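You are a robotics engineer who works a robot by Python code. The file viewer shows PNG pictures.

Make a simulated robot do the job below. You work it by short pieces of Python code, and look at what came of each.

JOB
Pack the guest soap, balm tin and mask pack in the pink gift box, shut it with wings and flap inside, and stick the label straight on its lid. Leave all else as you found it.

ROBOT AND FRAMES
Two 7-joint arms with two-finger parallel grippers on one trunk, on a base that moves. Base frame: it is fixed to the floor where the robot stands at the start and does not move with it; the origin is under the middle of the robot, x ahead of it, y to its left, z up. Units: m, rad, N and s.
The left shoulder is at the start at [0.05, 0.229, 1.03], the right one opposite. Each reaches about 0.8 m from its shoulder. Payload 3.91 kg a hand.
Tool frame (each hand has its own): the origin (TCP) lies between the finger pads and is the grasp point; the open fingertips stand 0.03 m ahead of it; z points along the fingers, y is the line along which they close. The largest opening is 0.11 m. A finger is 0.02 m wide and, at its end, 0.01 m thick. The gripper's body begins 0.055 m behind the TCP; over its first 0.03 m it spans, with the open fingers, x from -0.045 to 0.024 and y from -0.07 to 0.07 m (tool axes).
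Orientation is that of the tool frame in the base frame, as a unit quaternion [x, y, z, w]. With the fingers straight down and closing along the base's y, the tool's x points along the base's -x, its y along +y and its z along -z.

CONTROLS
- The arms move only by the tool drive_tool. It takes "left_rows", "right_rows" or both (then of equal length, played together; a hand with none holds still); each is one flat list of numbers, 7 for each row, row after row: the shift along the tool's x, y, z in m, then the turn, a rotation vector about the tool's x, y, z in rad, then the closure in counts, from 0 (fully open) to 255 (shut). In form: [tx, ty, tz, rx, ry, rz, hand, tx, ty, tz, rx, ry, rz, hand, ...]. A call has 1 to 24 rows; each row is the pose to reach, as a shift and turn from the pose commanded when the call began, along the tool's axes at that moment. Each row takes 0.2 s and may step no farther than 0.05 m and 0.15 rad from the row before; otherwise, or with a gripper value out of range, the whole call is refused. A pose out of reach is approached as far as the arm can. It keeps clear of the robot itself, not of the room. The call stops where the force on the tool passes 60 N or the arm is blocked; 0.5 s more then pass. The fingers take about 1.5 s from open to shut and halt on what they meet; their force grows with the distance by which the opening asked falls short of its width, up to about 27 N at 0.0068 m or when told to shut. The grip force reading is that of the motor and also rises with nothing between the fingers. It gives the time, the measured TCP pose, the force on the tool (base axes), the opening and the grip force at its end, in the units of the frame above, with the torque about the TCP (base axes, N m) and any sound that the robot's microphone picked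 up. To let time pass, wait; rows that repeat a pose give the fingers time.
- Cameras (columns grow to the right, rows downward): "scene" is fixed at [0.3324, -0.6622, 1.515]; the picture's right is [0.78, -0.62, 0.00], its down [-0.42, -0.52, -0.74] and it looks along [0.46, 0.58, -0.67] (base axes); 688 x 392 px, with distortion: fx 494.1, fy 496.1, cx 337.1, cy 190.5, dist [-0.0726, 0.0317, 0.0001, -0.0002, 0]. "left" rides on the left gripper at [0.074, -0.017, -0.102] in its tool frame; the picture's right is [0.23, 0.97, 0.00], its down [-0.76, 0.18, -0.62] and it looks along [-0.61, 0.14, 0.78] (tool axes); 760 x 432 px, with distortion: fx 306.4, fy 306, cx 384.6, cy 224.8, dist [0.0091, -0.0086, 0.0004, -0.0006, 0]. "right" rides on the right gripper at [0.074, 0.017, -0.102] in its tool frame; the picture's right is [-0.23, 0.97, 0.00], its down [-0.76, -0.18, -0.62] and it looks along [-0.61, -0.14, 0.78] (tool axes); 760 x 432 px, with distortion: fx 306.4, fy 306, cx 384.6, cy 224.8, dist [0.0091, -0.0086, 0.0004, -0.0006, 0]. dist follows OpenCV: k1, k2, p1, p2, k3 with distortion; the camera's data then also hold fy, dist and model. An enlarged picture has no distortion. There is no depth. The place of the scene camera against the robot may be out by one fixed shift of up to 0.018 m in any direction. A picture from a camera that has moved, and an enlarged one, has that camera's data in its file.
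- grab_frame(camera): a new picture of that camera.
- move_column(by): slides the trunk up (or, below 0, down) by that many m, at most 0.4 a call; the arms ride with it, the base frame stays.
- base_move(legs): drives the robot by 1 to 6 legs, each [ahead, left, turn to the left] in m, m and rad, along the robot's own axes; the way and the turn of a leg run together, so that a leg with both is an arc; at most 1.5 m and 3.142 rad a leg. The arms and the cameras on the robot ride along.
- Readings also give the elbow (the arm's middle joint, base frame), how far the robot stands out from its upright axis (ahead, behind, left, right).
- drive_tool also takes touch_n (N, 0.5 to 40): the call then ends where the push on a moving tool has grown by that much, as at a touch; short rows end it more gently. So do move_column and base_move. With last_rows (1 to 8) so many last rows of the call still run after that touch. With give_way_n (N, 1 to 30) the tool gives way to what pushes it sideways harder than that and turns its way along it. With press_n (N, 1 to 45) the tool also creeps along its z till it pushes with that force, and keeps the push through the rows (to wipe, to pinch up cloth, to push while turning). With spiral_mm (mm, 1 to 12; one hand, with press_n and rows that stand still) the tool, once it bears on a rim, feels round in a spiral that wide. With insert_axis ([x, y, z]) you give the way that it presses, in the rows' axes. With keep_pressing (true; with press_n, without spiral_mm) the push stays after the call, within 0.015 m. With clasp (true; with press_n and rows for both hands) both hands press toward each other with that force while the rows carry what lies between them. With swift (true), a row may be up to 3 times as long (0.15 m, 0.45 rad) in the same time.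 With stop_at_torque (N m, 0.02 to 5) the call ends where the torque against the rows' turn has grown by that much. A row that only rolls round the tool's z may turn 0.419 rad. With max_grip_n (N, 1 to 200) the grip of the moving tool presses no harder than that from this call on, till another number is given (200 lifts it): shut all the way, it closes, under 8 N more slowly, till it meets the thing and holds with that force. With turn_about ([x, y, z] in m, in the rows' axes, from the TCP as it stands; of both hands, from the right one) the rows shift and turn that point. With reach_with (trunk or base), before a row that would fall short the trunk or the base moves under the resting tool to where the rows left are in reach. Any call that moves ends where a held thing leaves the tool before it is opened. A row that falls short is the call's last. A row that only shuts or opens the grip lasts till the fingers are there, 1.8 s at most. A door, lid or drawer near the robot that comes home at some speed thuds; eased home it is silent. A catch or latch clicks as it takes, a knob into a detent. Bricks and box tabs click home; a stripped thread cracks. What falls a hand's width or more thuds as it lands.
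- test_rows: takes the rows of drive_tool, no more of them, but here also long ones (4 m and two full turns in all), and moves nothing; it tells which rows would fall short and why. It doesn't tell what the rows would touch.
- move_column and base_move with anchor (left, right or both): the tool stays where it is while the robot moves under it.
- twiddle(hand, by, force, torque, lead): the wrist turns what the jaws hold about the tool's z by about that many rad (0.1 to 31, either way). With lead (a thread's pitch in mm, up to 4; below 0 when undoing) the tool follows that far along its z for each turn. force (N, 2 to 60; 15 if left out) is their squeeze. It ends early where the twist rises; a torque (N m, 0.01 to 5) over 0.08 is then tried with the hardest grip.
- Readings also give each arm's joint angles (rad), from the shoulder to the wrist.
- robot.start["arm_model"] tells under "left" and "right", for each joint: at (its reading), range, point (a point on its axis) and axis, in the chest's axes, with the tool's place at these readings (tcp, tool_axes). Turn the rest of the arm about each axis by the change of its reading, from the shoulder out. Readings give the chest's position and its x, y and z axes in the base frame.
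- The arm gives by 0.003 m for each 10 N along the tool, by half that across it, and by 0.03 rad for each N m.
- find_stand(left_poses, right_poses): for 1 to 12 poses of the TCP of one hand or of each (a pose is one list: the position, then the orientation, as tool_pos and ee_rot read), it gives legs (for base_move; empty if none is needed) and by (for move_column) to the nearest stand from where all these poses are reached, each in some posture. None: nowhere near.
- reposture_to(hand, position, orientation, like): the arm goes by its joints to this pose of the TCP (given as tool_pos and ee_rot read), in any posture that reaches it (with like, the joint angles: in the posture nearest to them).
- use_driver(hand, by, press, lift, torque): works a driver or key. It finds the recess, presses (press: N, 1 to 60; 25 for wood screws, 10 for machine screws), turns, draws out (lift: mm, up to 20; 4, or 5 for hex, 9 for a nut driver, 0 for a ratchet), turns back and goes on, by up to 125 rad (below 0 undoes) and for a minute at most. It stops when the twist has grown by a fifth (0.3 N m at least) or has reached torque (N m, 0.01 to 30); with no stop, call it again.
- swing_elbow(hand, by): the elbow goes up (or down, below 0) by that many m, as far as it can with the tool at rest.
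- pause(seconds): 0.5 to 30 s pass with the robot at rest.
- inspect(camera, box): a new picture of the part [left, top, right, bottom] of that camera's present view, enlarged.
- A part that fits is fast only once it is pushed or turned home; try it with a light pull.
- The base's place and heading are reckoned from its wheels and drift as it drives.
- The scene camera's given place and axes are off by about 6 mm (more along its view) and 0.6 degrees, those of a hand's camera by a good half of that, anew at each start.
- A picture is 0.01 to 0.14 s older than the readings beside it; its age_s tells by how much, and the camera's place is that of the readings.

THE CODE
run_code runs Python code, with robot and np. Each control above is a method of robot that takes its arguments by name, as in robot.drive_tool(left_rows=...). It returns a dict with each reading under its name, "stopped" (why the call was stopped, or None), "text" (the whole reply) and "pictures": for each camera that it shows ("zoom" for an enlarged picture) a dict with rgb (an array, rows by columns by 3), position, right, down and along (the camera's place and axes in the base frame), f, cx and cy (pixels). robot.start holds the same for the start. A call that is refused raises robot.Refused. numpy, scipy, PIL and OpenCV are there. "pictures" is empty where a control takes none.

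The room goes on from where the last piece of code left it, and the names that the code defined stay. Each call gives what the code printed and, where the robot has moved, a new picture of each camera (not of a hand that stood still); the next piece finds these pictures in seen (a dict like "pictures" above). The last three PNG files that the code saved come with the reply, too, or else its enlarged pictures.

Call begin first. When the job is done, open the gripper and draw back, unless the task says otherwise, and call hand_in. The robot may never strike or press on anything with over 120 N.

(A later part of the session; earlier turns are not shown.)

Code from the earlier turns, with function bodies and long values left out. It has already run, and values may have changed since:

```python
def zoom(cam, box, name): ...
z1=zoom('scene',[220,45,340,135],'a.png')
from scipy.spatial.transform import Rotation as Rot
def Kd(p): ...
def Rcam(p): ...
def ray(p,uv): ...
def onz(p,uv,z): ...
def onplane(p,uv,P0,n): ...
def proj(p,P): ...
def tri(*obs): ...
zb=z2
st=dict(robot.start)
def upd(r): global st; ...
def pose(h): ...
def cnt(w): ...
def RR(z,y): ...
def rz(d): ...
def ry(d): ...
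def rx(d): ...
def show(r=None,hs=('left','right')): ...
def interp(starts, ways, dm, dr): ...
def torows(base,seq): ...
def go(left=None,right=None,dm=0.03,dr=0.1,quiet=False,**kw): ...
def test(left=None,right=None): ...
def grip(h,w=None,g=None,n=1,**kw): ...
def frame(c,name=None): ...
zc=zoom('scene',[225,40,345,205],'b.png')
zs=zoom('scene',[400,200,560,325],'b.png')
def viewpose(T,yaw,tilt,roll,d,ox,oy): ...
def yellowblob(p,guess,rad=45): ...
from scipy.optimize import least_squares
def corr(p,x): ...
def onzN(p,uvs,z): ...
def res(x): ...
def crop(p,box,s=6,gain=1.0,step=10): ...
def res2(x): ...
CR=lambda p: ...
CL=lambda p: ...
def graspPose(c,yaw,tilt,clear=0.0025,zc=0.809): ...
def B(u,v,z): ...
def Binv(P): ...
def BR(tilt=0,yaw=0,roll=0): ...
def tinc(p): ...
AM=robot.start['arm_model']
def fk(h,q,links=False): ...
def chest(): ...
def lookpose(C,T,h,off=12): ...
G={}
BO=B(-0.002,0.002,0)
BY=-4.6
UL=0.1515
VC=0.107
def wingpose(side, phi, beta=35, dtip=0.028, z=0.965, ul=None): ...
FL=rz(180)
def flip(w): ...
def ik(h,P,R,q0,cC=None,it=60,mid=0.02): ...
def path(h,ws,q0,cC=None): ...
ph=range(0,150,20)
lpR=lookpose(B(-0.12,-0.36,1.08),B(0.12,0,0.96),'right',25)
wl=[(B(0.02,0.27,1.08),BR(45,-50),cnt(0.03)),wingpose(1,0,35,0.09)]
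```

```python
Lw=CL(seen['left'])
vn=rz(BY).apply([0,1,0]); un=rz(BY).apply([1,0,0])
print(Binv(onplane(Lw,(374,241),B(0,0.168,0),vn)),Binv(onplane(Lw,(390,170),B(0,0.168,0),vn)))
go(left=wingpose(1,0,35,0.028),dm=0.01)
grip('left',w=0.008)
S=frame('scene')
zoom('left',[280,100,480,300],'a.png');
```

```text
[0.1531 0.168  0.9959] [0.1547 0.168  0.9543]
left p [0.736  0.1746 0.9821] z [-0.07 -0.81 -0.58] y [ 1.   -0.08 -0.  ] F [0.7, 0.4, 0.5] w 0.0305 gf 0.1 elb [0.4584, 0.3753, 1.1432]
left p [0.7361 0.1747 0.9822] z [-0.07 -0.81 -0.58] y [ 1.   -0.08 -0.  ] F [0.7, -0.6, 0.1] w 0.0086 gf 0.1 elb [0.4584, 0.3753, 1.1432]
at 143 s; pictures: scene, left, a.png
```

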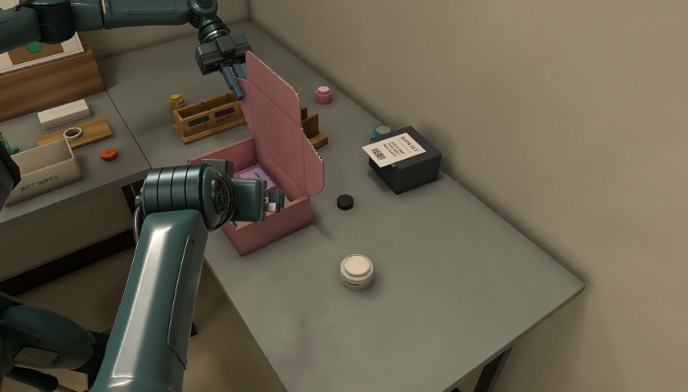

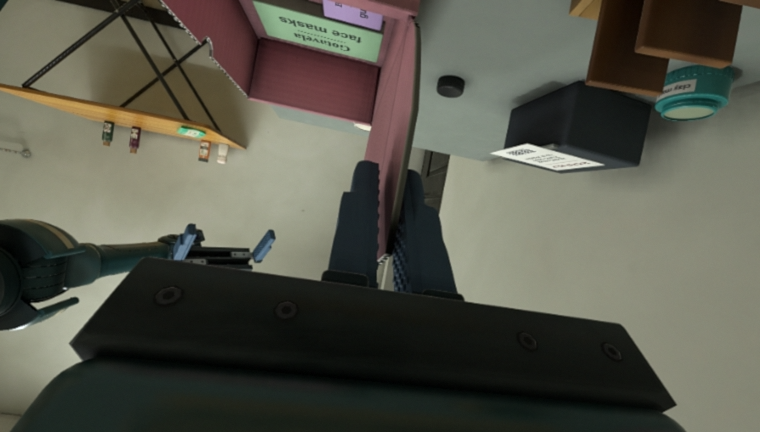

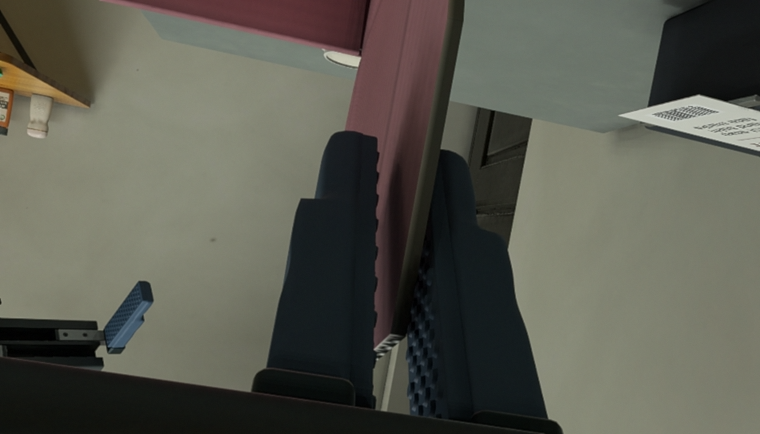

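```python
go(left=[wingpose(1,f,35) for f in range(5,50,5)],dm=0.02)
frame('right','a.png')
go(left=[wingpose(1,f,35) for f in range(50,95,5)],dm=0.02)
print(st['left_moment'],st['left_joint angles'])
```

```text
left p [0.6979 0.1637 0.9828] z [ 0.53 -0.62 -0.57] y [ 0.76  0.65 -0.01] F [-0.5, -0.1, 0.8] w 0.0088 gf 2.0 elb [0.3753, 0.4613, 1.1844]
left p [0.6792 0.1283 0.9822] z [ 0.82 -0.07 -0.57] y [ 0.08  1.   -0.  ] F [0.6, -0.8, -0.2] w 0.0089 gf 2.3 elb [0.4186, 0.4182, 1.132]
[-0.03, 0.0, -0.09] [1.316, 0.915, -1.604, 2.096, 0.347, -1.194, 1.463]
at 147 s; pictures: scene, left, a.png
```

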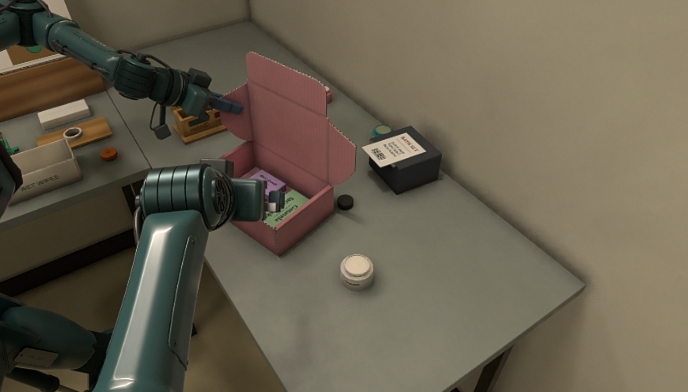

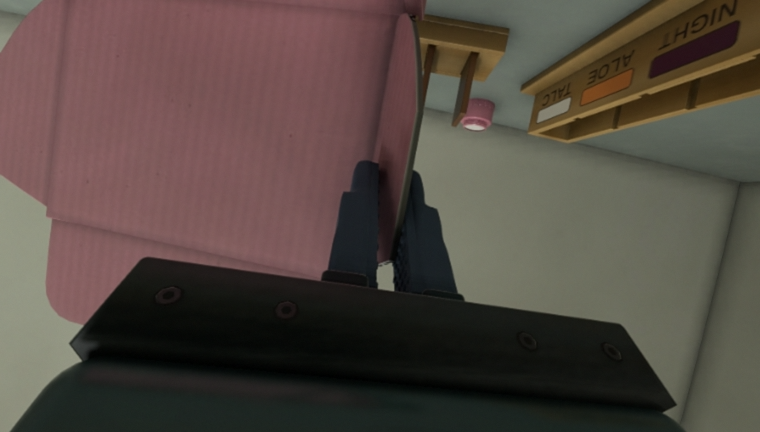

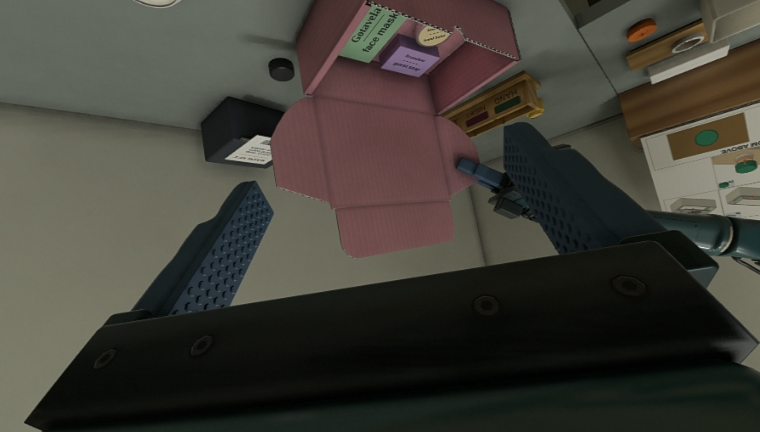

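```python
sob=[(zb,(128,92),G['FLt']),(zb,(274,294),G['FRt']),(zb,(486,193),G['hingeR']),(zb,(326,19),G['hingeL']),(zb,(288,377),np.r_[G['FRt'][:2],0.8]),
     (z1,(155,141),G['wLtip']),(z1,(207,143),G['lidL']),(z1,(440,358),G['lidR']),(zc,(434,290),G['wRtip']),
     (zs,(228,59),[0.9225,-0.269,0.814]),(zs,(676,265),[1.0105,-0.535,0.8]),(zs,(200,364),[0.738,-0.415,0.812]),(zs,(240,184),[0.8495,-0.344,0.812])]
def resS(x): return np.r_[np.concatenate([(proj(corr(p,x),X)[0]-u)/p['f']*900 for p,u,X in sob]),x[:3]/0.012,x[3:]/0.012]
sS=least_squares(resS,np.zeros(6)); xS=sS.x; print(xS,sS.fun[:-6].round(1))
CS=lambda p:corr(p,xS)
zS=CS(zoom('scene',[190,40,380,265],'a.png')); zR=CR(zoom('right',[250,0,540,270],'b.png'))
```

```text
[ 0.0016  0.0096 -0.0111 -0.001  -0.0013 -0.0007] [ 0.5 -2.5  0.5 -0.5 -2.8 -3.4  0.   1.5  2.2 -0.1 -1.4  1.  -1.5  0.5  1.6  2.9 -1.4 -2.4  1.8  0.3 -0.9 -0.1  0.4  1.4  0.9  1.2]
at 147 s; pictures: a.png, b.png
```

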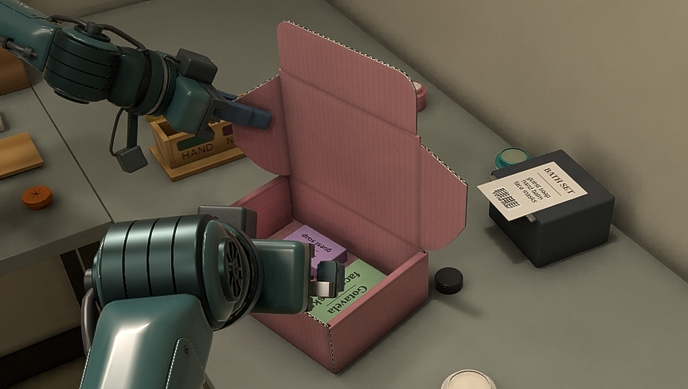

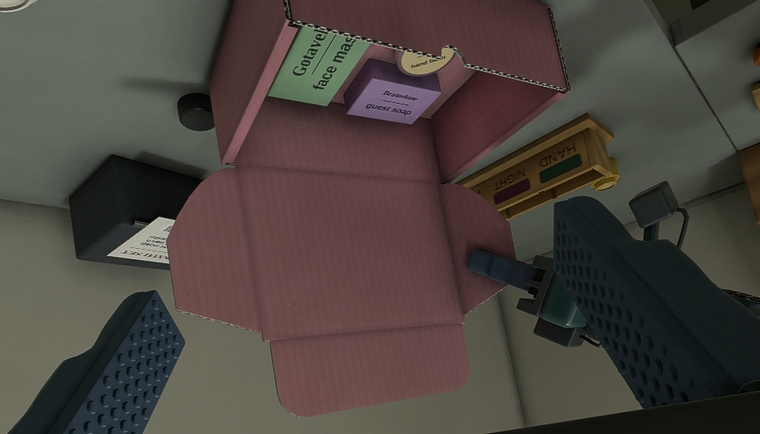

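```python
FRt=tri((zS,(329,327)),(zR,(286,21))); print(FRt, onz(zS,(329,327),0.8765),onz(zR,(286,21),0.8765))
FLt=onz(zR,(569,92),0.8765); BRt=onz(zS,(428,253),0.8765); print(FLt,BRt,onz(zR,(222,164),0.8765))
d=FLt-FRt[0]; print('yaw',np.degrees(np.arctan2(d[1],d[0]))-90,np.linalg.norm(d))
d=BRt-FRt[0]; print('yaw',np.degrees(np.arctan2(d[1],d[0])),np.linalg.norm(d))
for n,a,b in [('lidL',(280,74),(464,322)),('lidR',(417,135),(263,340)),('wRtip',(467,184),(175,310))]: print(n,tri((zS,a),(zR,b)))
print('cap',onz(zS,(448,277),0.815))
```

```text
(array([ 0.6125, -0.1396,  0.8836]), [0.0005, 0.0005]) [ 0.6155 -0.1342  0.8765] [ 0.6193 -0.1337  0.8765]
[0.573  0.0992 0.8765] [ 0.7668 -0.1075  0.8765] [ 0.7683 -0.1034  0.8765]
yaw 9.38573708584704 0.24211812063820584
yaw 11.745176284367211 0.15780886972510608
lidL (array([0.7219, 0.1081, 1.025 ]), [0.0007, 0.0007])
lidR (array([ 0.7687, -0.0904,  1.0244]), [0.0019, 0.0019])
wRtip (array([ 0.7815, -0.154 ,  0.9946]), [0.0001, 0.0001])
cap [ 0.8013 -0.1022  0.815 ]
at 147 s; pictures: none, as the robot has not moved
```

```python
BO0=BO.copy(); BY0=BY
BY=10.8; BO=np.array([0.595,-0.0175,0.0])
print(Binv([0.617,-0.134,0]),Binv([0.573,0.099,0]),Binv([0.7675,-0.1055,0]))
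def wallpose(side,up=0.0,tilt=40,u=0.07):
    R=BR(tilt); return B(u,side*0.114,0.852+up)-R.apply([0,0,0.03]),R
w=[(B(-0.02,-0.16,1.0),BR(40),cnt(0.04)),wallpose(-1,0.045)]
r=test(right=w+[wallpose(-1)])
if 'every row' in r['text']: go(right=w)
```

```text
[-0.0002 -0.1186  0.    ] [0.0002 0.1186 0.    ] [ 0.153  -0.1188  0.    ]
every row is in reach
right p [ 0.6649 -0.1178  0.9184] z [ 0.63  0.12 -0.77] y [-0.18  0.98  0.  ] F [0.1, -0.5, 0.0] w 0.0464 gf 0.1 elb [0.4285, -0.4147, 1.1168]
at 150 s; pictures: scene, right
```

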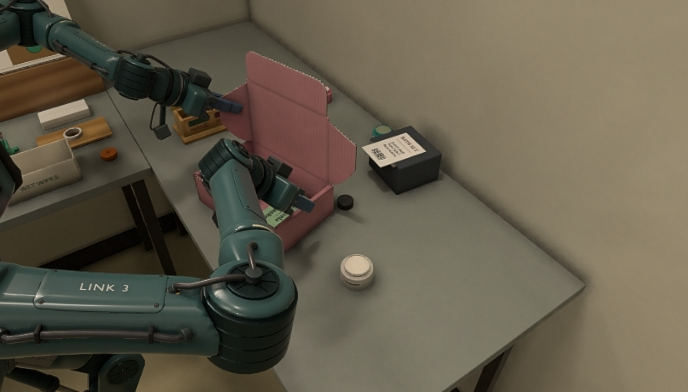

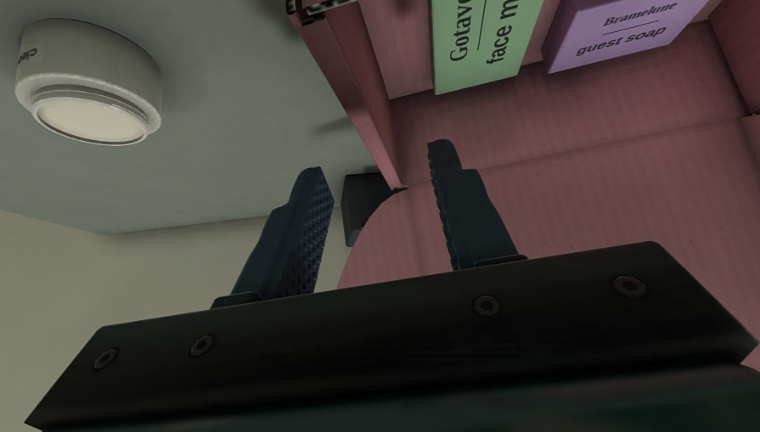

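```python
Rw=CR(seen['right'])
print([Binv(onz(Rw,u,0.8755)) for u in [(302,24),(326,17),(392,189),(401,187)]])
r=go(right=wallpose(-1),dm=0.006,touch_n=3)
```

```text
[array([ 0.0055, -0.1174,  0.8755]), array([ 0.0056, -0.1107,  0.8755]), array([ 0.153 , -0.1166,  0.8755]), array([ 0.1527, -0.1098,  0.8755])]
right p [ 0.6675 -0.1228  0.8759] z [ 0.63  0.12 -0.77] y [-0.19  0.98  0.  ] F [0.2, 0.1, 0.0] w 0.0408 gf 0.1 elb [0.4246, -0.408, 1.0949]
at 152 s; pictures: scene, right
```

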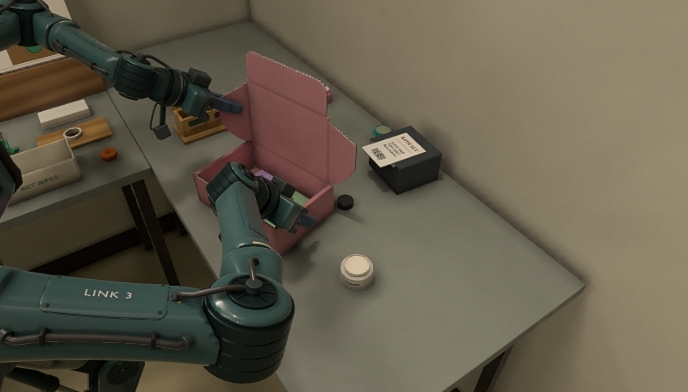

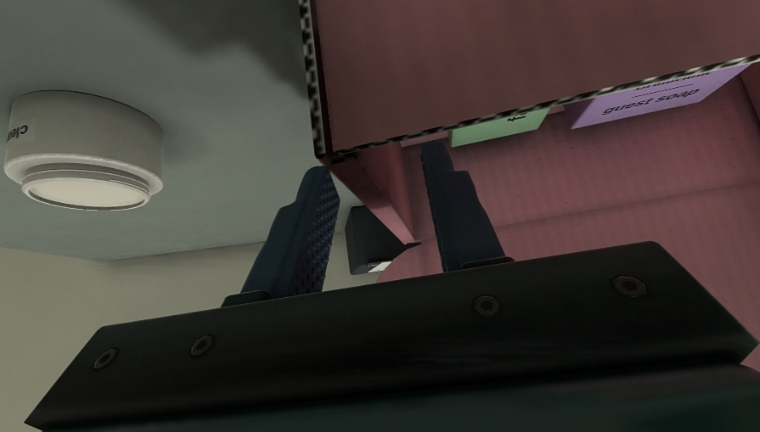

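```python
grip('right',g=255,max_grip_n=15)
pr_,Rr_=pose('right'); relp=Binv(pr_); relR=rz(BY).inv()*Rr_; print(relp)
C1=B(UL,VC,0); BY1=BY; C0=BO0+rz(BY0).apply([UL,VC,0]); print(C1,C0)
ws=[]
for t in np.linspace(0,1,9)[1:]:
    BY=BY1+(BY0-BY1)*t; BO=C1+(C0-C1)*t-rz(BY).apply([UL,VC,0]); ws.append((B(*relp),rz(BY)*relR))
go(right=ws,dm=0.004)
show(None,('left',)); print(st['left_moment'],st['right_moment'])
frame('left','a.png');
```

```text
right p [ 0.6675 -0.1224  0.8762] z [ 0.63  0.13 -0.77] y [-0.2   0.98  0.  ] F [0.0, 3.1, 0.1] w 0.0093 gf 16.8 elb [0.424, -0.413, 1.0979]
[ 0.0516 -0.1166  0.8762]
[0.7238 0.116  0.    ] [0.7321 0.1237 0.    ]
STOPPED: stopped in row 11 (left hand): the held thing left the tool; the commanded pose is now the measured one
right p [ 0.637  -0.107   0.8768] z [ 0.64  0.03 -0.76] y [-0.05  1.   -0.  ] F [-0.2, -0.5, -1.3] w 0.0092 gf 16.7 elb [0.427, -0.3918, 1.0846]
left p [0.6798 0.1297 0.9819] z [ 0.82 -0.07 -0.57] y [ 0.08  1.   -0.  ] F [-0.3, 1.2, 1.1] w 0.008 gf 0.6 elb [0.421, 0.4176, 1.1305]
[0.0, 0.03, -0.03] [0.05, -0.05, 0.04]
at 157 s; pictures: scene, right, a.png
```

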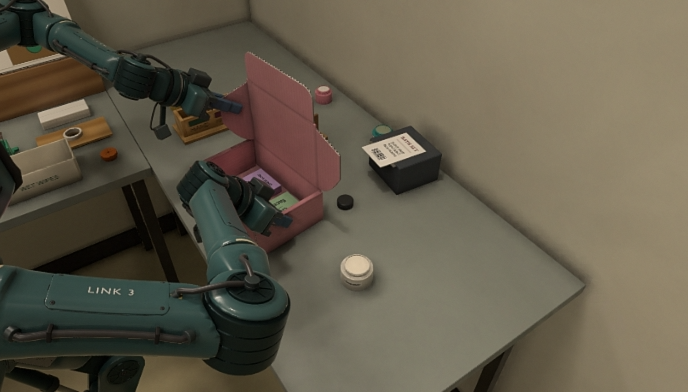

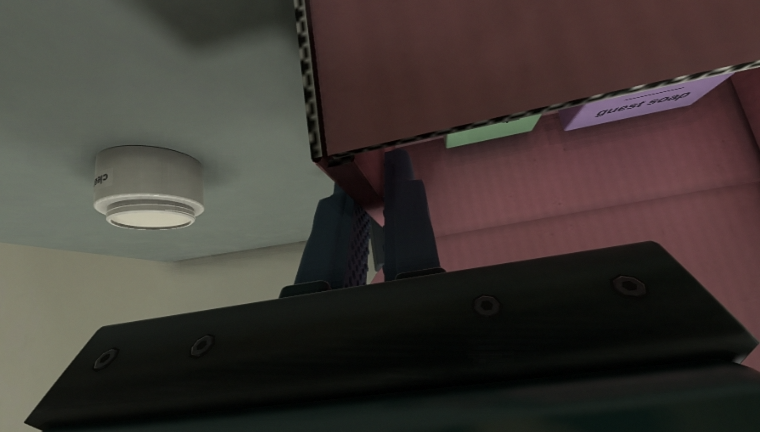

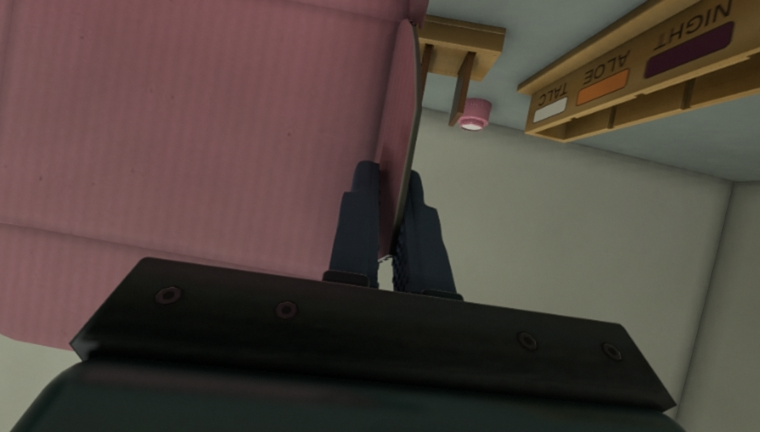

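```python
BO=BO0.copy(); BY=BY0
relp2=relp.copy(); relp2[1]=-0.1145
go(right=(B(*relp2),rz(BY)*relR),dm=0.004,dr=0.02)
show(None,('left',)); print(st['left_moment'],st['right_moment'])
zS=CS(zoom('scene',[190,40,380,265],'a.png')); Lw=CL(frame('left','b.png'))
```

```text
right p [ 0.6159 -0.0882  0.8761] z [ 0.64 -0.05 -0.77] y [ 0.07  1.   -0.  ] F [-0.3, -2.6, 0.2] w 0.0093 gf 17.2 elb [0.4352, -0.3716, 1.0719]
left p [0.68   0.1299 0.9815] z [ 0.82 -0.07 -0.57] y [ 0.08  1.   -0.  ] F [-0.2, 0.8, 0.3] w 0.008 gf 0.5 elb [0.421, 0.4176, 1.1305]
[0.02, 0.02, -0.02] [-0.03, 0.0, 0.04]
at 159 s; pictures: scene, right, a.png, b.png
```

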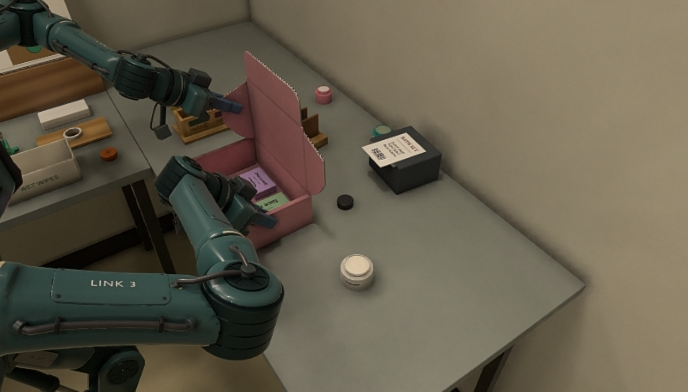

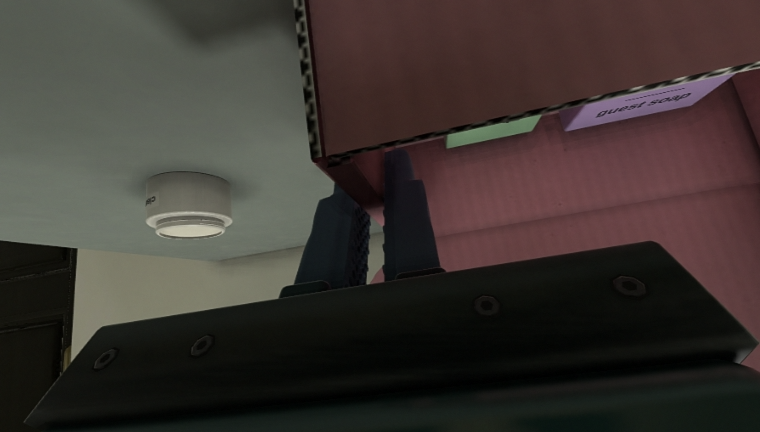

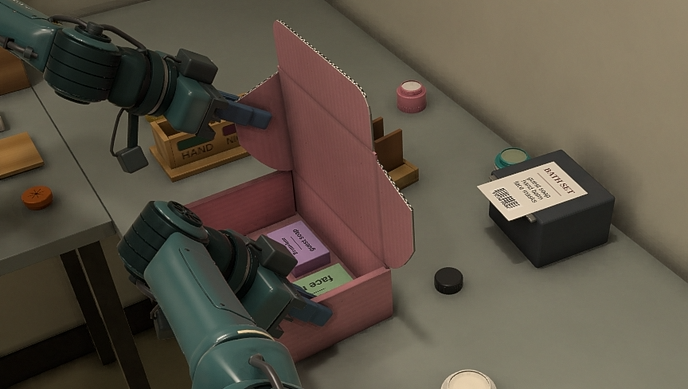

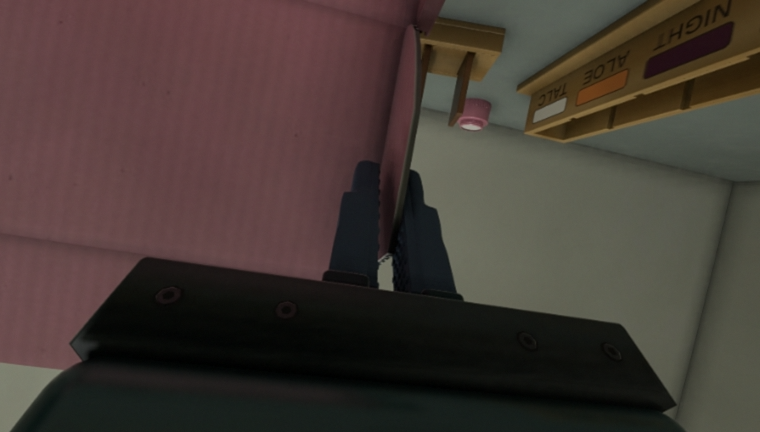

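```python
r=test(left=[wingpose(1,f,35) for f in range(95,150,5)])
go(left=[wingpose(1,f,35) for f in range(95,125,5)],dm=0.01)
print(st['left_moment'],st['left_joint angles'])
zS=CS(zoom('scene',[190,40,380,265],'a.png'))
```

```text
every row is in reach
left p [0.686  0.1009 0.9829] z [ 0.74  0.35 -0.57] y [-0.43  0.9  -0.  ] F [0.7, 2.1, -0.1] w 0.0082 gf 0.8 elb [0.4798, 0.3256, 1.1096]
[-0.01, -0.02, -0.02] [1.297, 0.553, -1.546, 1.887, 0.38, -1.777, 1.772]
at 160 s; pictures: scene, left, a.png
```

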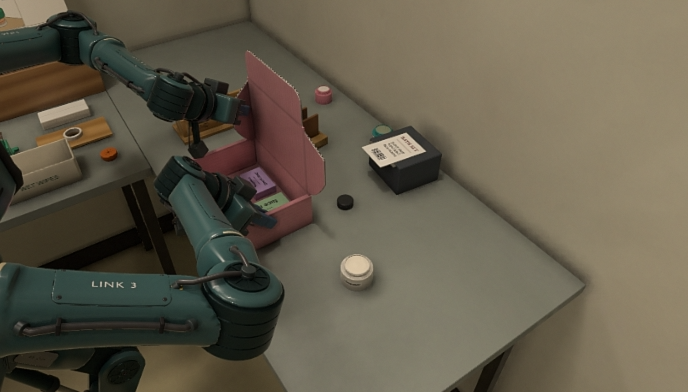

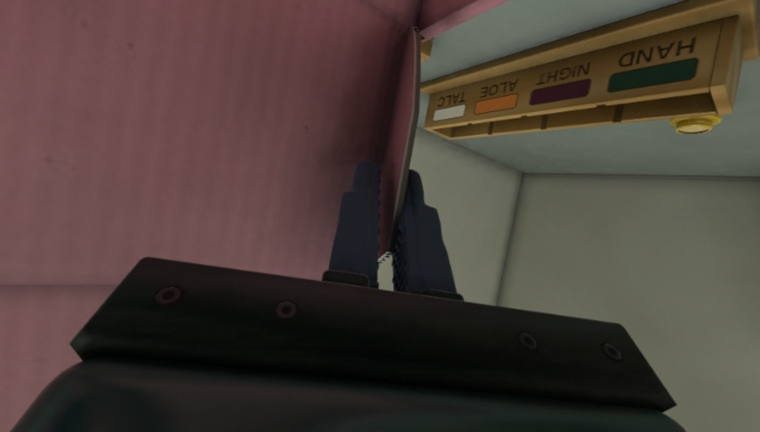

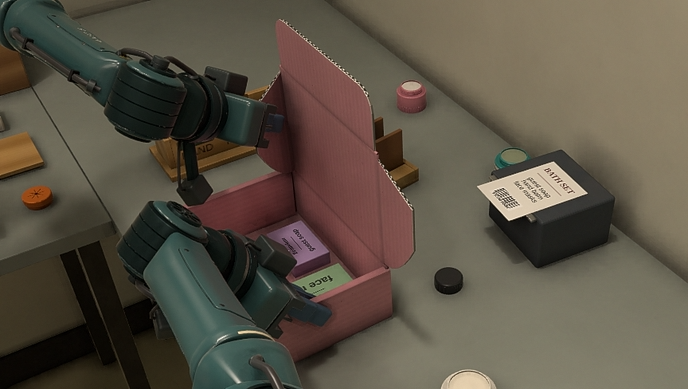

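```python
upd(robot.pause(seconds=1.0))
grip('left',w=0.03)
go(left=[wingpose(1,f,35) for f in range(115,85,-5)],dm=0.01)
grip('left',w=0.06)
upd(robot.pause(seconds=1.0))
zS=CS(zoom('scene',[190,40,380,265],'a.png'))
```

```text
left p [0.6858 0.1013 0.9829] z [ 0.74  0.35 -0.58] y [-0.43  0.9   0.  ] F [-0.9, 0.4, -1.0] w 0.0304 gf 0.2 elb [0.4798, 0.3256, 1.1096]
left p [0.6798 0.1277 0.9823] z [ 0.82 -0.06 -0.57] y [0.08 1.   0.  ] F [-0.4, -0.3, -1.1] w 0.0306 gf 0.0 elb [0.4203, 0.4183, 1.1301]
left p [0.679  0.1283 0.9814] z [ 0.82 -0.06 -0.57] y [0.08 1.   0.  ] F [0.4, 0.1, 0.8] w 0.0603 gf 0.1 elb [0.4199, 0.4174, 1.1337]
at 166 s; pictures: scene, left, a.png
```

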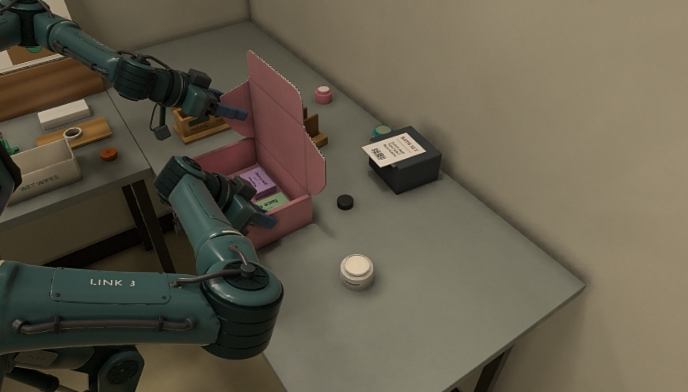

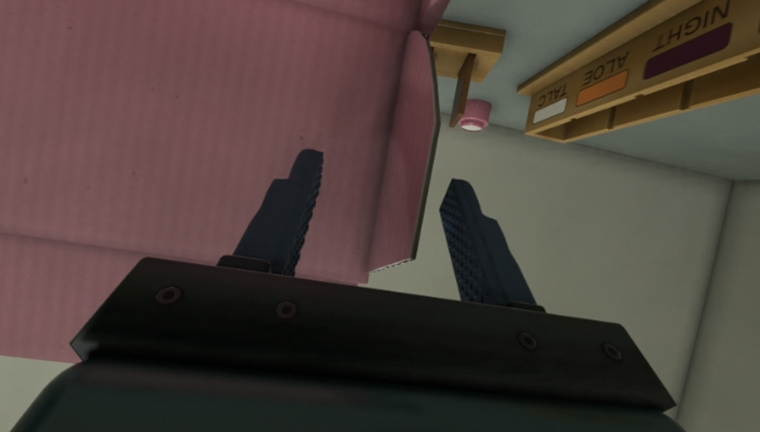

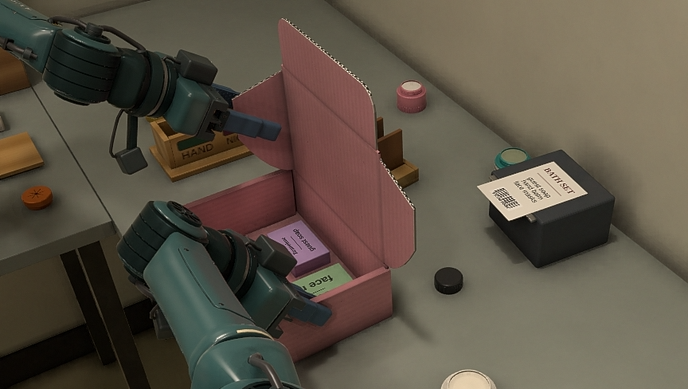

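```python
Lw=CL(seen['left'])
tip=tri((Lw,(414,259)),(zS,(233,98))); root=tri((Lw,(369,271)),(zS,(281,73)))
print(Binv(tip[0]),tip[1],Binv(root[0]),root[1]); d=Binv(tip[0])-Binv(root[0]); print(np.degrees(np.arctan2(-d[0],d[1])),np.hypot(d[0],d[1]))
print('hingeR',Binv(onz(zS,(386,266),0.878)),'hingeL',Binv(onz(zS,(293,172),0.878)),'lidR',Binv(onz(zS,(379,153),1.023)),'wRtip',Binv(onz(zS,(416,209),0.995)))
```

```text
[0.0936 0.1193 0.9949] [0.0006, 0.0006] [0.1524 0.1094 1.0142] [0.0001, 0.0001]
80.48835311570852 0.05965653113817993
hingeR [ 0.1529 -0.1141  0.878 ] hingeL [0.1475 0.1023 0.878 ] lidR [ 0.1571 -0.1045  1.023 ] wRtip [ 0.1576 -0.1714  0.995 ]
at 166 s; pictures: none, as the robot has not moved
```

```python
grip('left',w=0.008)
go(left=[wingpose(1,f,35) for f in list(range(95,135,5))+[134]],dm=0.01)
print(st['left_moment'],st['left_joint angles'])
zoom('scene',[190,40,380,265],'a.png')
upd(robot.pause(seconds=1.0))
go(left=[wingpose(1,f,35) for f in range(130,110,-5)],dm=0.01)
grip('left',w=0.03)
go(left=[wingpose(1,f,35) for f in range(110,85,-5)],dm=0.01)
grip('left',w=0.06)
upd(robot.pause(seconds=1.0))
zS=CS(zoom('scene',[190,40,380,265],'b.png'))
```

```text
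left p [0.6789 0.1284 0.9814] z [ 0.82 -0.06 -0.57] y [0.08 1.   0.  ] F [0.2, 0.6, 0.3] w 0.0076 gf 0.2 elb [0.4199, 0.4174, 1.1337]
left p [0.6927 0.0895 0.9832] z [ 0.63  0.52 -0.58] y [-0.63  0.77  0.  ] F [0.3, 0.6, 0.2] w 0.0081 gf 0.4 elb [0.4952, 0.2784, 1.099]
[0.0, 0.04, 0.03] [1.278, 0.394, -1.503, 1.693, 0.403, -1.953, 1.876]
left p [0.6808 0.1047 0.9819] z [ 0.77  0.28 -0.57] y [-0.35  0.94 -0.  ] F [0.4, 1.5, 0.6] w 0.0076 gf 0.6 elb [0.4702, 0.345, 1.1104]
left p [0.6808 0.1045 0.9819] z [ 0.77  0.28 -0.57] y [-0.35  0.94 -0.  ] F [-0.1, 0.4, 0.1] w 0.0306 gf 0.1 elb [0.4702, 0.345, 1.1104]
left p [0.6797 0.1269 0.9823] z [ 0.82 -0.06 -0.57] y [0.08 1.   0.  ] F [0.0, -0.4, 0.8] w 0.0306 gf 0.1 elb [0.4176, 0.4173, 1.1338]
left p [0.6803 0.1281 0.9821] z [ 0.82 -0.06 -0.57] y [0.08 1.   0.  ] F [-0.4, 0.3, -0.3] w 0.06 gf 0.0 elb [0.4186, 0.4184, 1.1321]
at 175 s; pictures: scene, a.png, b.png
```

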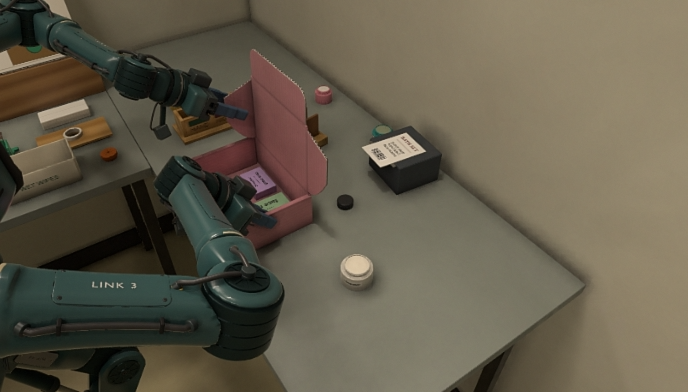

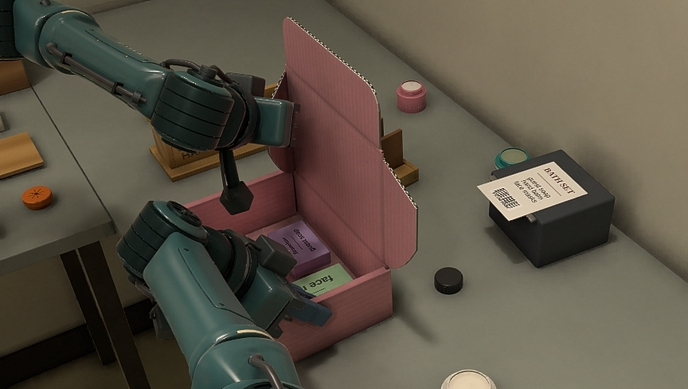

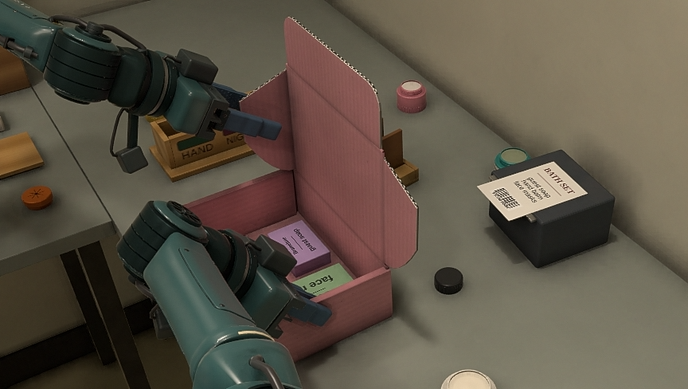

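```python
Lw=CL(frame('left','a.png'))
zl=CL(zoom('left',[300,10,500,300],'b.png'))
```

```text
at 175 s; pictures: a.png, b.png
```

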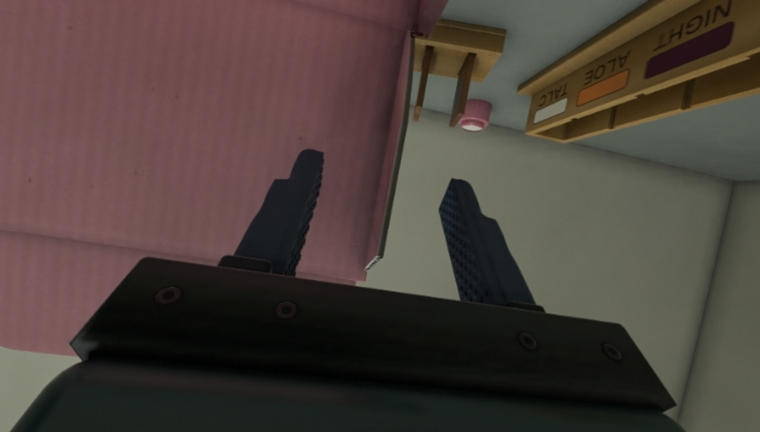

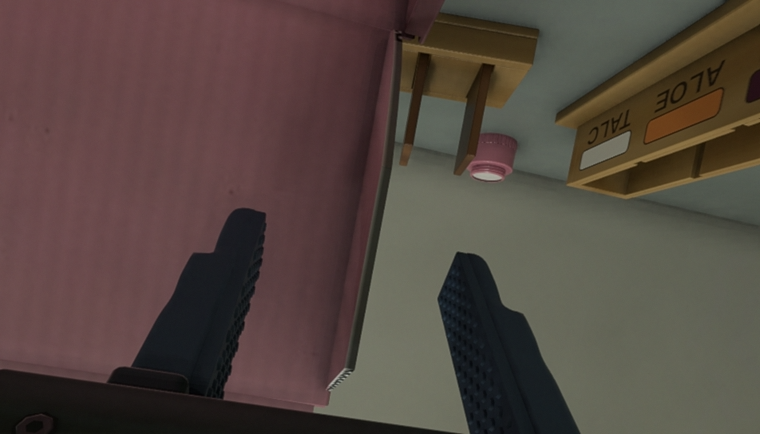

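```python
tip=tri((zl,(349,369)),(zS,(241,100))); root=tri((zl,(327,391)),(zS,(287,70)))
print(Binv(tip[0]),tip[1],Binv(root[0]),root[1]); d=Binv(tip[0])-Binv(root[0]); print(np.degrees(np.arctan2(-d[0],d[1])),np.hypot(d[0],d[1]))
print('wall inner rear',Binv(onz(zl,(403,34),0.876)),'wing root',Binv(onz(zl,(397,33),0.881)))
```

```text
[0.0983 0.1068 0.9969] [0.0006, 0.0006] [0.1599 0.1082 1.0162] [0.0, 0.0]
91.3154335991703 0.06163628622357913
wall inner rear [0.1576 0.1122 0.876 ] wing root [0.1492 0.1089 0.881 ]
at 175 s; pictures: none, as the robot has not moved
```

```python
grip('right',w=0.035)
pr_,Rr_=pose('right')
go(left=wingpose(1,90,35,0.10),right=(pr_+[-0.01,0,0.06],Rr_),dm=0.01)
go(left=[(B(-0.01,0.114,0.98),BR(45),cnt(0.04)),wallpose(1,0.045,u=0.065)],right=[(B(-0.03,-0.18,1.02),BR(40)),([0.56,-0.36,1.10],BR(45))])
```

```text
right p [ 0.6158 -0.088   0.8761] z [ 0.64 -0.05 -0.76] y [ 0.07  1.   -0.  ] F [-0.3, -0.7, 0.7] w 0.035 gf 0.1 elb [0.4325, -0.3709, 1.0703]
left p [0.6074 0.1342 0.9835] z [ 0.81 -0.07 -0.58] y [ 0.08  1.   -0.01] F [0.0, -0.7, 0.6] w 0.06 gf 0.0 elb [0.3952, 0.4411, 1.13]
right p [ 0.6059 -0.0888  0.9365] z [ 0.64 -0.05 -0.77] y [ 0.07  1.   -0.  ] F [0.7, -0.7, 0.4] w 0.035 gf 0.0 elb [0.4409, -0.374, 1.1003]
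left p [0.6271 0.1385 0.9177] z [ 0.64 -0.05 -0.76] y [0.08 1.   0.01] F [0.4, 0.3, -0.7] w 0.0398 gf 0.1 elb [0.4111, 0.427, 1.1276]
right p [ 0.5569 -0.3639  1.0991] z [ 0.71 -0.05 -0.71] y [0.08 1.   0.  ] F [-0.5, 0.6, -0.4] w 0.035 gf 0.1 elb [0.214, -0.5612, 1.1857]
at 181 s; pictures: scene, right, left
```

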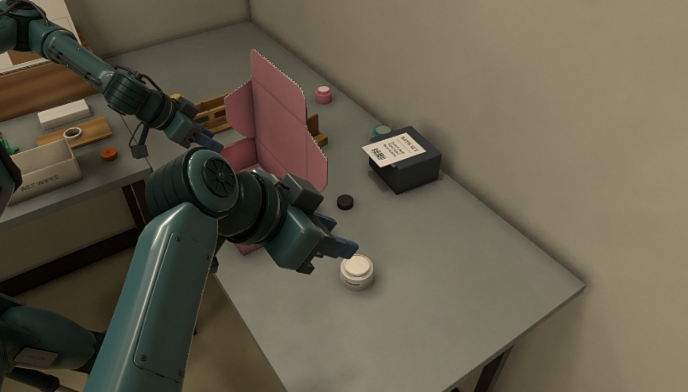

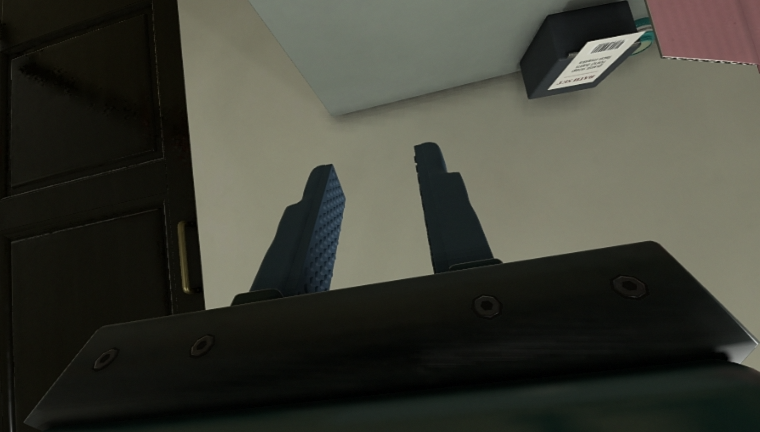

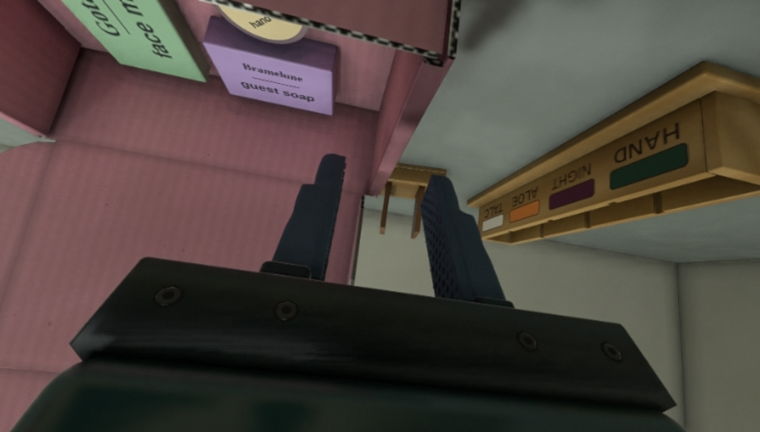

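```python
Lw=CL(seen['left'])
print([Binv(onz(Lw,u,0.8755)) for u in [(424,61),(447,67),(369,193),(380,195)]])
q=np.array(st['right_joint angles']); print(q)
like=q.copy(); like[4]+=np.pi; like[5]*=-1; like[6]+=np.pi; print(like)
p,R=pose('right')
r=upd(robot.reposture_to(hand='right',position=list(p),orientation=list(R.as_quat()),like=list(like))); show(r,('right',)); print(st['right_joint angles'])
test(right=[(B(0.05,-0.30,1.05),BR(50,50)),wingpose(-1,0,35,0.09)]+[wingpose(-1,f,35) for f in list(range(0,135,15))+[130,135,140]])
```

```text
[array([0.0065, 0.1118, 0.8755]), array([0.0066, 0.1192, 0.8755]), array([0.147 , 0.1127, 0.8755]), array([0.1469, 0.121 , 0.8755])]
[ 1.463  1.41  -1.269  2.332 -2.086  1.251 -2.155]
[ 1.463   1.41   -1.269   2.332   1.0556 -1.251   0.9866]
right p [ 0.5575 -0.3635  1.0991] z [ 0.71 -0.05 -0.71] y [0.07 1.   0.01] F [0.1, 0.1, 0.4] w 0.035 gf 0.0 elb [0.2104, -0.5616, 1.1781]
[1.236, 1.407, -1.044, 2.337, 1.04, -1.269, 0.967]
every row is in reach
at 185 s; pictures: scene
```

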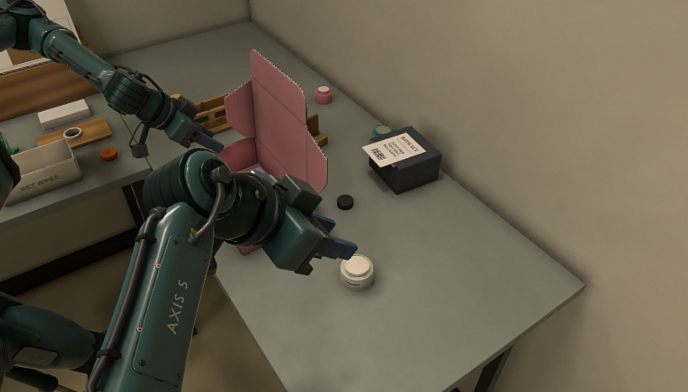

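```python
w=wallpose(1,0,u=0.065); w=(w[0]+vn*0.0015,w[1])
r=go(left=w,dm=0.006,touch_n=3)
if not r['stopped']:
    grip('left',g=255,max_grip_n=15)
    go(right=[(B(0.05,-0.30,1.05),BR(50,50),cnt(0.03)),wingpose(-1,0,35,0.09,ul=0.158)])
```

```text
left p [0.6287 0.1416 0.8757] z [ 0.64 -0.05 -0.77] y [ 0.08  1.   -0.  ] F [-0.2, 0.4, 0.3] w 0.0398 gf 0.0 elb [0.4053, 0.4218, 1.1064]
left p [0.6286 0.1421 0.8761] z [ 0.64 -0.05 -0.77] y [ 0.08  1.   -0.  ] F [-0.3, -0.5, 0.2] w 0.0092 gf 16.1 elb [0.4062, 0.4239, 1.107]
right p [ 0.7107 -0.2046  0.983 ] z [ 0.06  0.82 -0.57] y [-1.    0.08  0.  ] F [0.1, -0.7, -0.3] w 0.0301 gf 0.1 elb [0.4107, -0.4301, 1.0924]
at 193 s; pictures: scene, right, left
```

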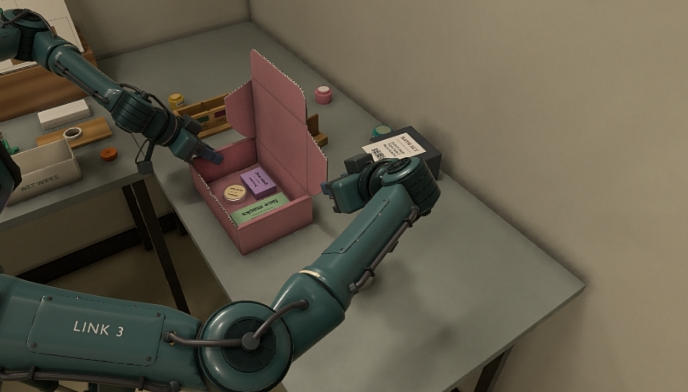

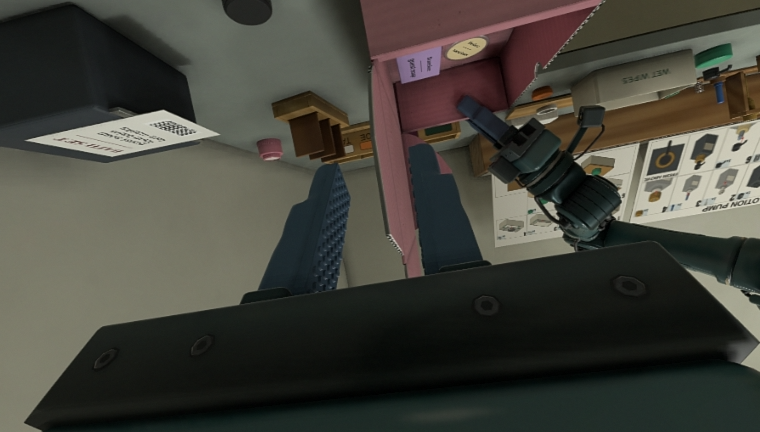

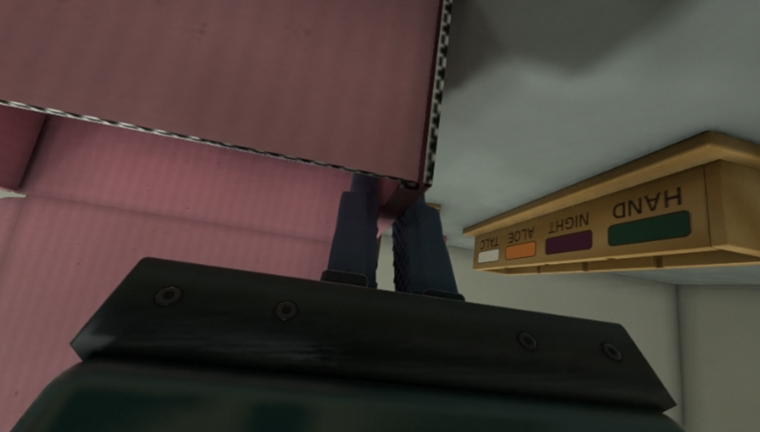

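```python
Rw=CR(seen['right'])
e=Binv(onplane(Rw,(388,235),B(0,-0.168,0),vn)); print(e)
if abs(e[0]-0.158)<0.009:
    go(right=wingpose(-1,0,35,0.028,ul=0.158),dm=0.01)
    grip('right',w=0.008)
    go(right=[wingpose(-1,f,35,ul=0.158-0.005*min(1,f/45)) for f in range(5,95,5)],dm=0.01)
    zoom('scene',[190,40,380,265],'a.png')
    go(right=[wingpose(-1,f,35,ul=0.153) for f in range(95,125,5)],dm=0.01)
    print(st['right_joint angles']); show(None,('left',))
```

```text
[ 0.1619 -0.168   0.9946]
right p [ 0.7194 -0.1417  0.9819] z [ 0.07  0.81 -0.58] y [-1.    0.08 -0.  ] F [-0.1, -0.2, 0.3] w 0.0301 gf 0.0 elb [0.4246, -0.3998, 1.086]
right p [ 0.7192 -0.1416  0.982 ] z [ 0.07  0.82 -0.57] y [-1.    0.08 -0.01] F [0.4, -0.1, 0.3] w 0.0099 gf 0.1 elb [0.4226, -0.4025, 1.0874]
right p [ 0.6648 -0.0864  0.9835] z [ 0.81 -0.07 -0.58] y [ 0.09  1.   -0.  ] F [0.0, -1.0, 0.0] w 0.0083 gf 0.9 elb [0.4123, -0.3493, 1.0217]
right p [ 0.6711 -0.0614  0.9803] z [ 0.68 -0.46 -0.57] y [0.57 0.82 0.  ] F [-0.4, -2.1, -0.4] w 0.0083 gf 0.7 elb [0.4333, -0.2452, 1.0264]
[0.984, -0.035, -1.22, 1.471, -0.077, -1.93, 1.515]
left p [0.6284 0.1419 0.876 ] z [ 0.64 -0.06 -0.77] y [ 0.08  1.   -0.  ] F [-0.4, 1.7, -0.2] w 0.0092 gf 16.6 elb [0.4091, 0.4216, 1.1062]
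at 202 s; pictures: scene, right, a.png
```

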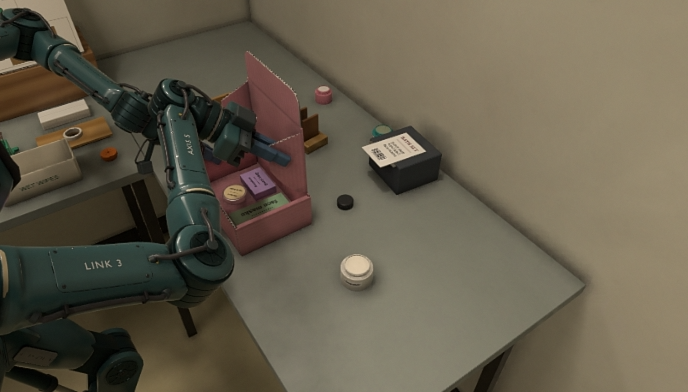

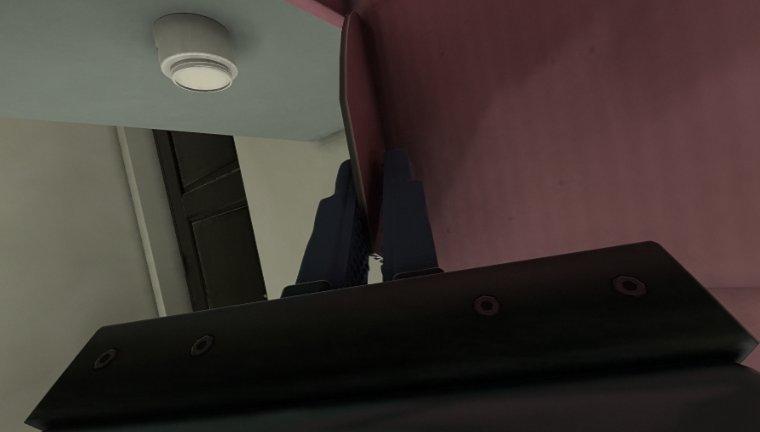

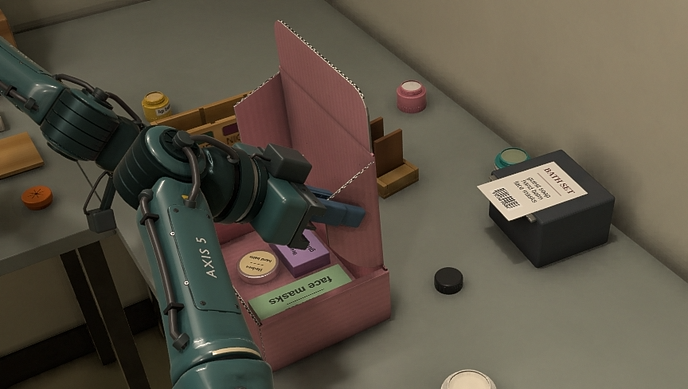

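```python
ws=[wingpose(-1,f,35,ul=0.153) for f in (124,128,132,136)]
test(right=ws)
go(right=ws,dm=0.01); print(st['right_joint angles'])
zoom('scene',[190,40,380,265],'a.png')
upd(robot.pause(seconds=1.0))
go(right=[wingpose(-1,f,35,ul=0.153) for f in range(130,110,-5)],dm=0.01)
grip('right',w=0.03)
go(right=[wingpose(-1,f,35,ul=0.153) for f in range(110,85,-5)],dm=0.01)
grip('right',w=0.06)
upd(robot.pause(seconds=1.0))
zS=CS(zoom('scene',[190,40,380,265],'b.png')); zr=CR(zoom('right',[270,10,470,300],'c.png'))
```

```text
every row is in reach
right p [ 0.6834 -0.0471  0.9812] z [ 0.52 -0.63 -0.57] y [ 0.77  0.63 -0.  ] F [-1.0, -1.5, 0.9] w 0.0083 gf 0.4 elb [0.435, -0.1806, 1.0421]
[1.018, -0.248, -1.126, 1.115, -0.173, -2.011, 1.614]
right p [ 0.6711 -0.0642  0.9842] z [ 0.71 -0.4  -0.57] y [ 0.49  0.87 -0.  ] F [-0.8, -0.3, -0.5] w 0.0082 gf 0.7 elb [0.4271, -0.2574, 1.0139]
right p [ 0.6712 -0.0639  0.984 ] z [ 0.72 -0.4  -0.57] y [ 0.49  0.87 -0.  ] F [0.0, -1.1, 0.8] w 0.03 gf 0.2 elb [0.4271, -0.2574, 1.0139]
right p [ 0.6633 -0.0851  0.9812] z [ 0.82 -0.07 -0.57] y [ 0.08  1.   -0.  ] F [-0.1, 0.5, 0.5] w 0.03 gf 0.1 elb [0.4055, -0.3415, 1.0133]
right p [ 0.6634 -0.085   0.9812] z [ 0.82 -0.07 -0.57] y [ 0.08  1.   -0.  ] F [0.3, -1.1, -0.5] w 0.0602 gf 0.1 elb [0.4055, -0.3415, 1.0133]
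at 210 s; pictures: scene, right, a.png, b.png, c.png
```

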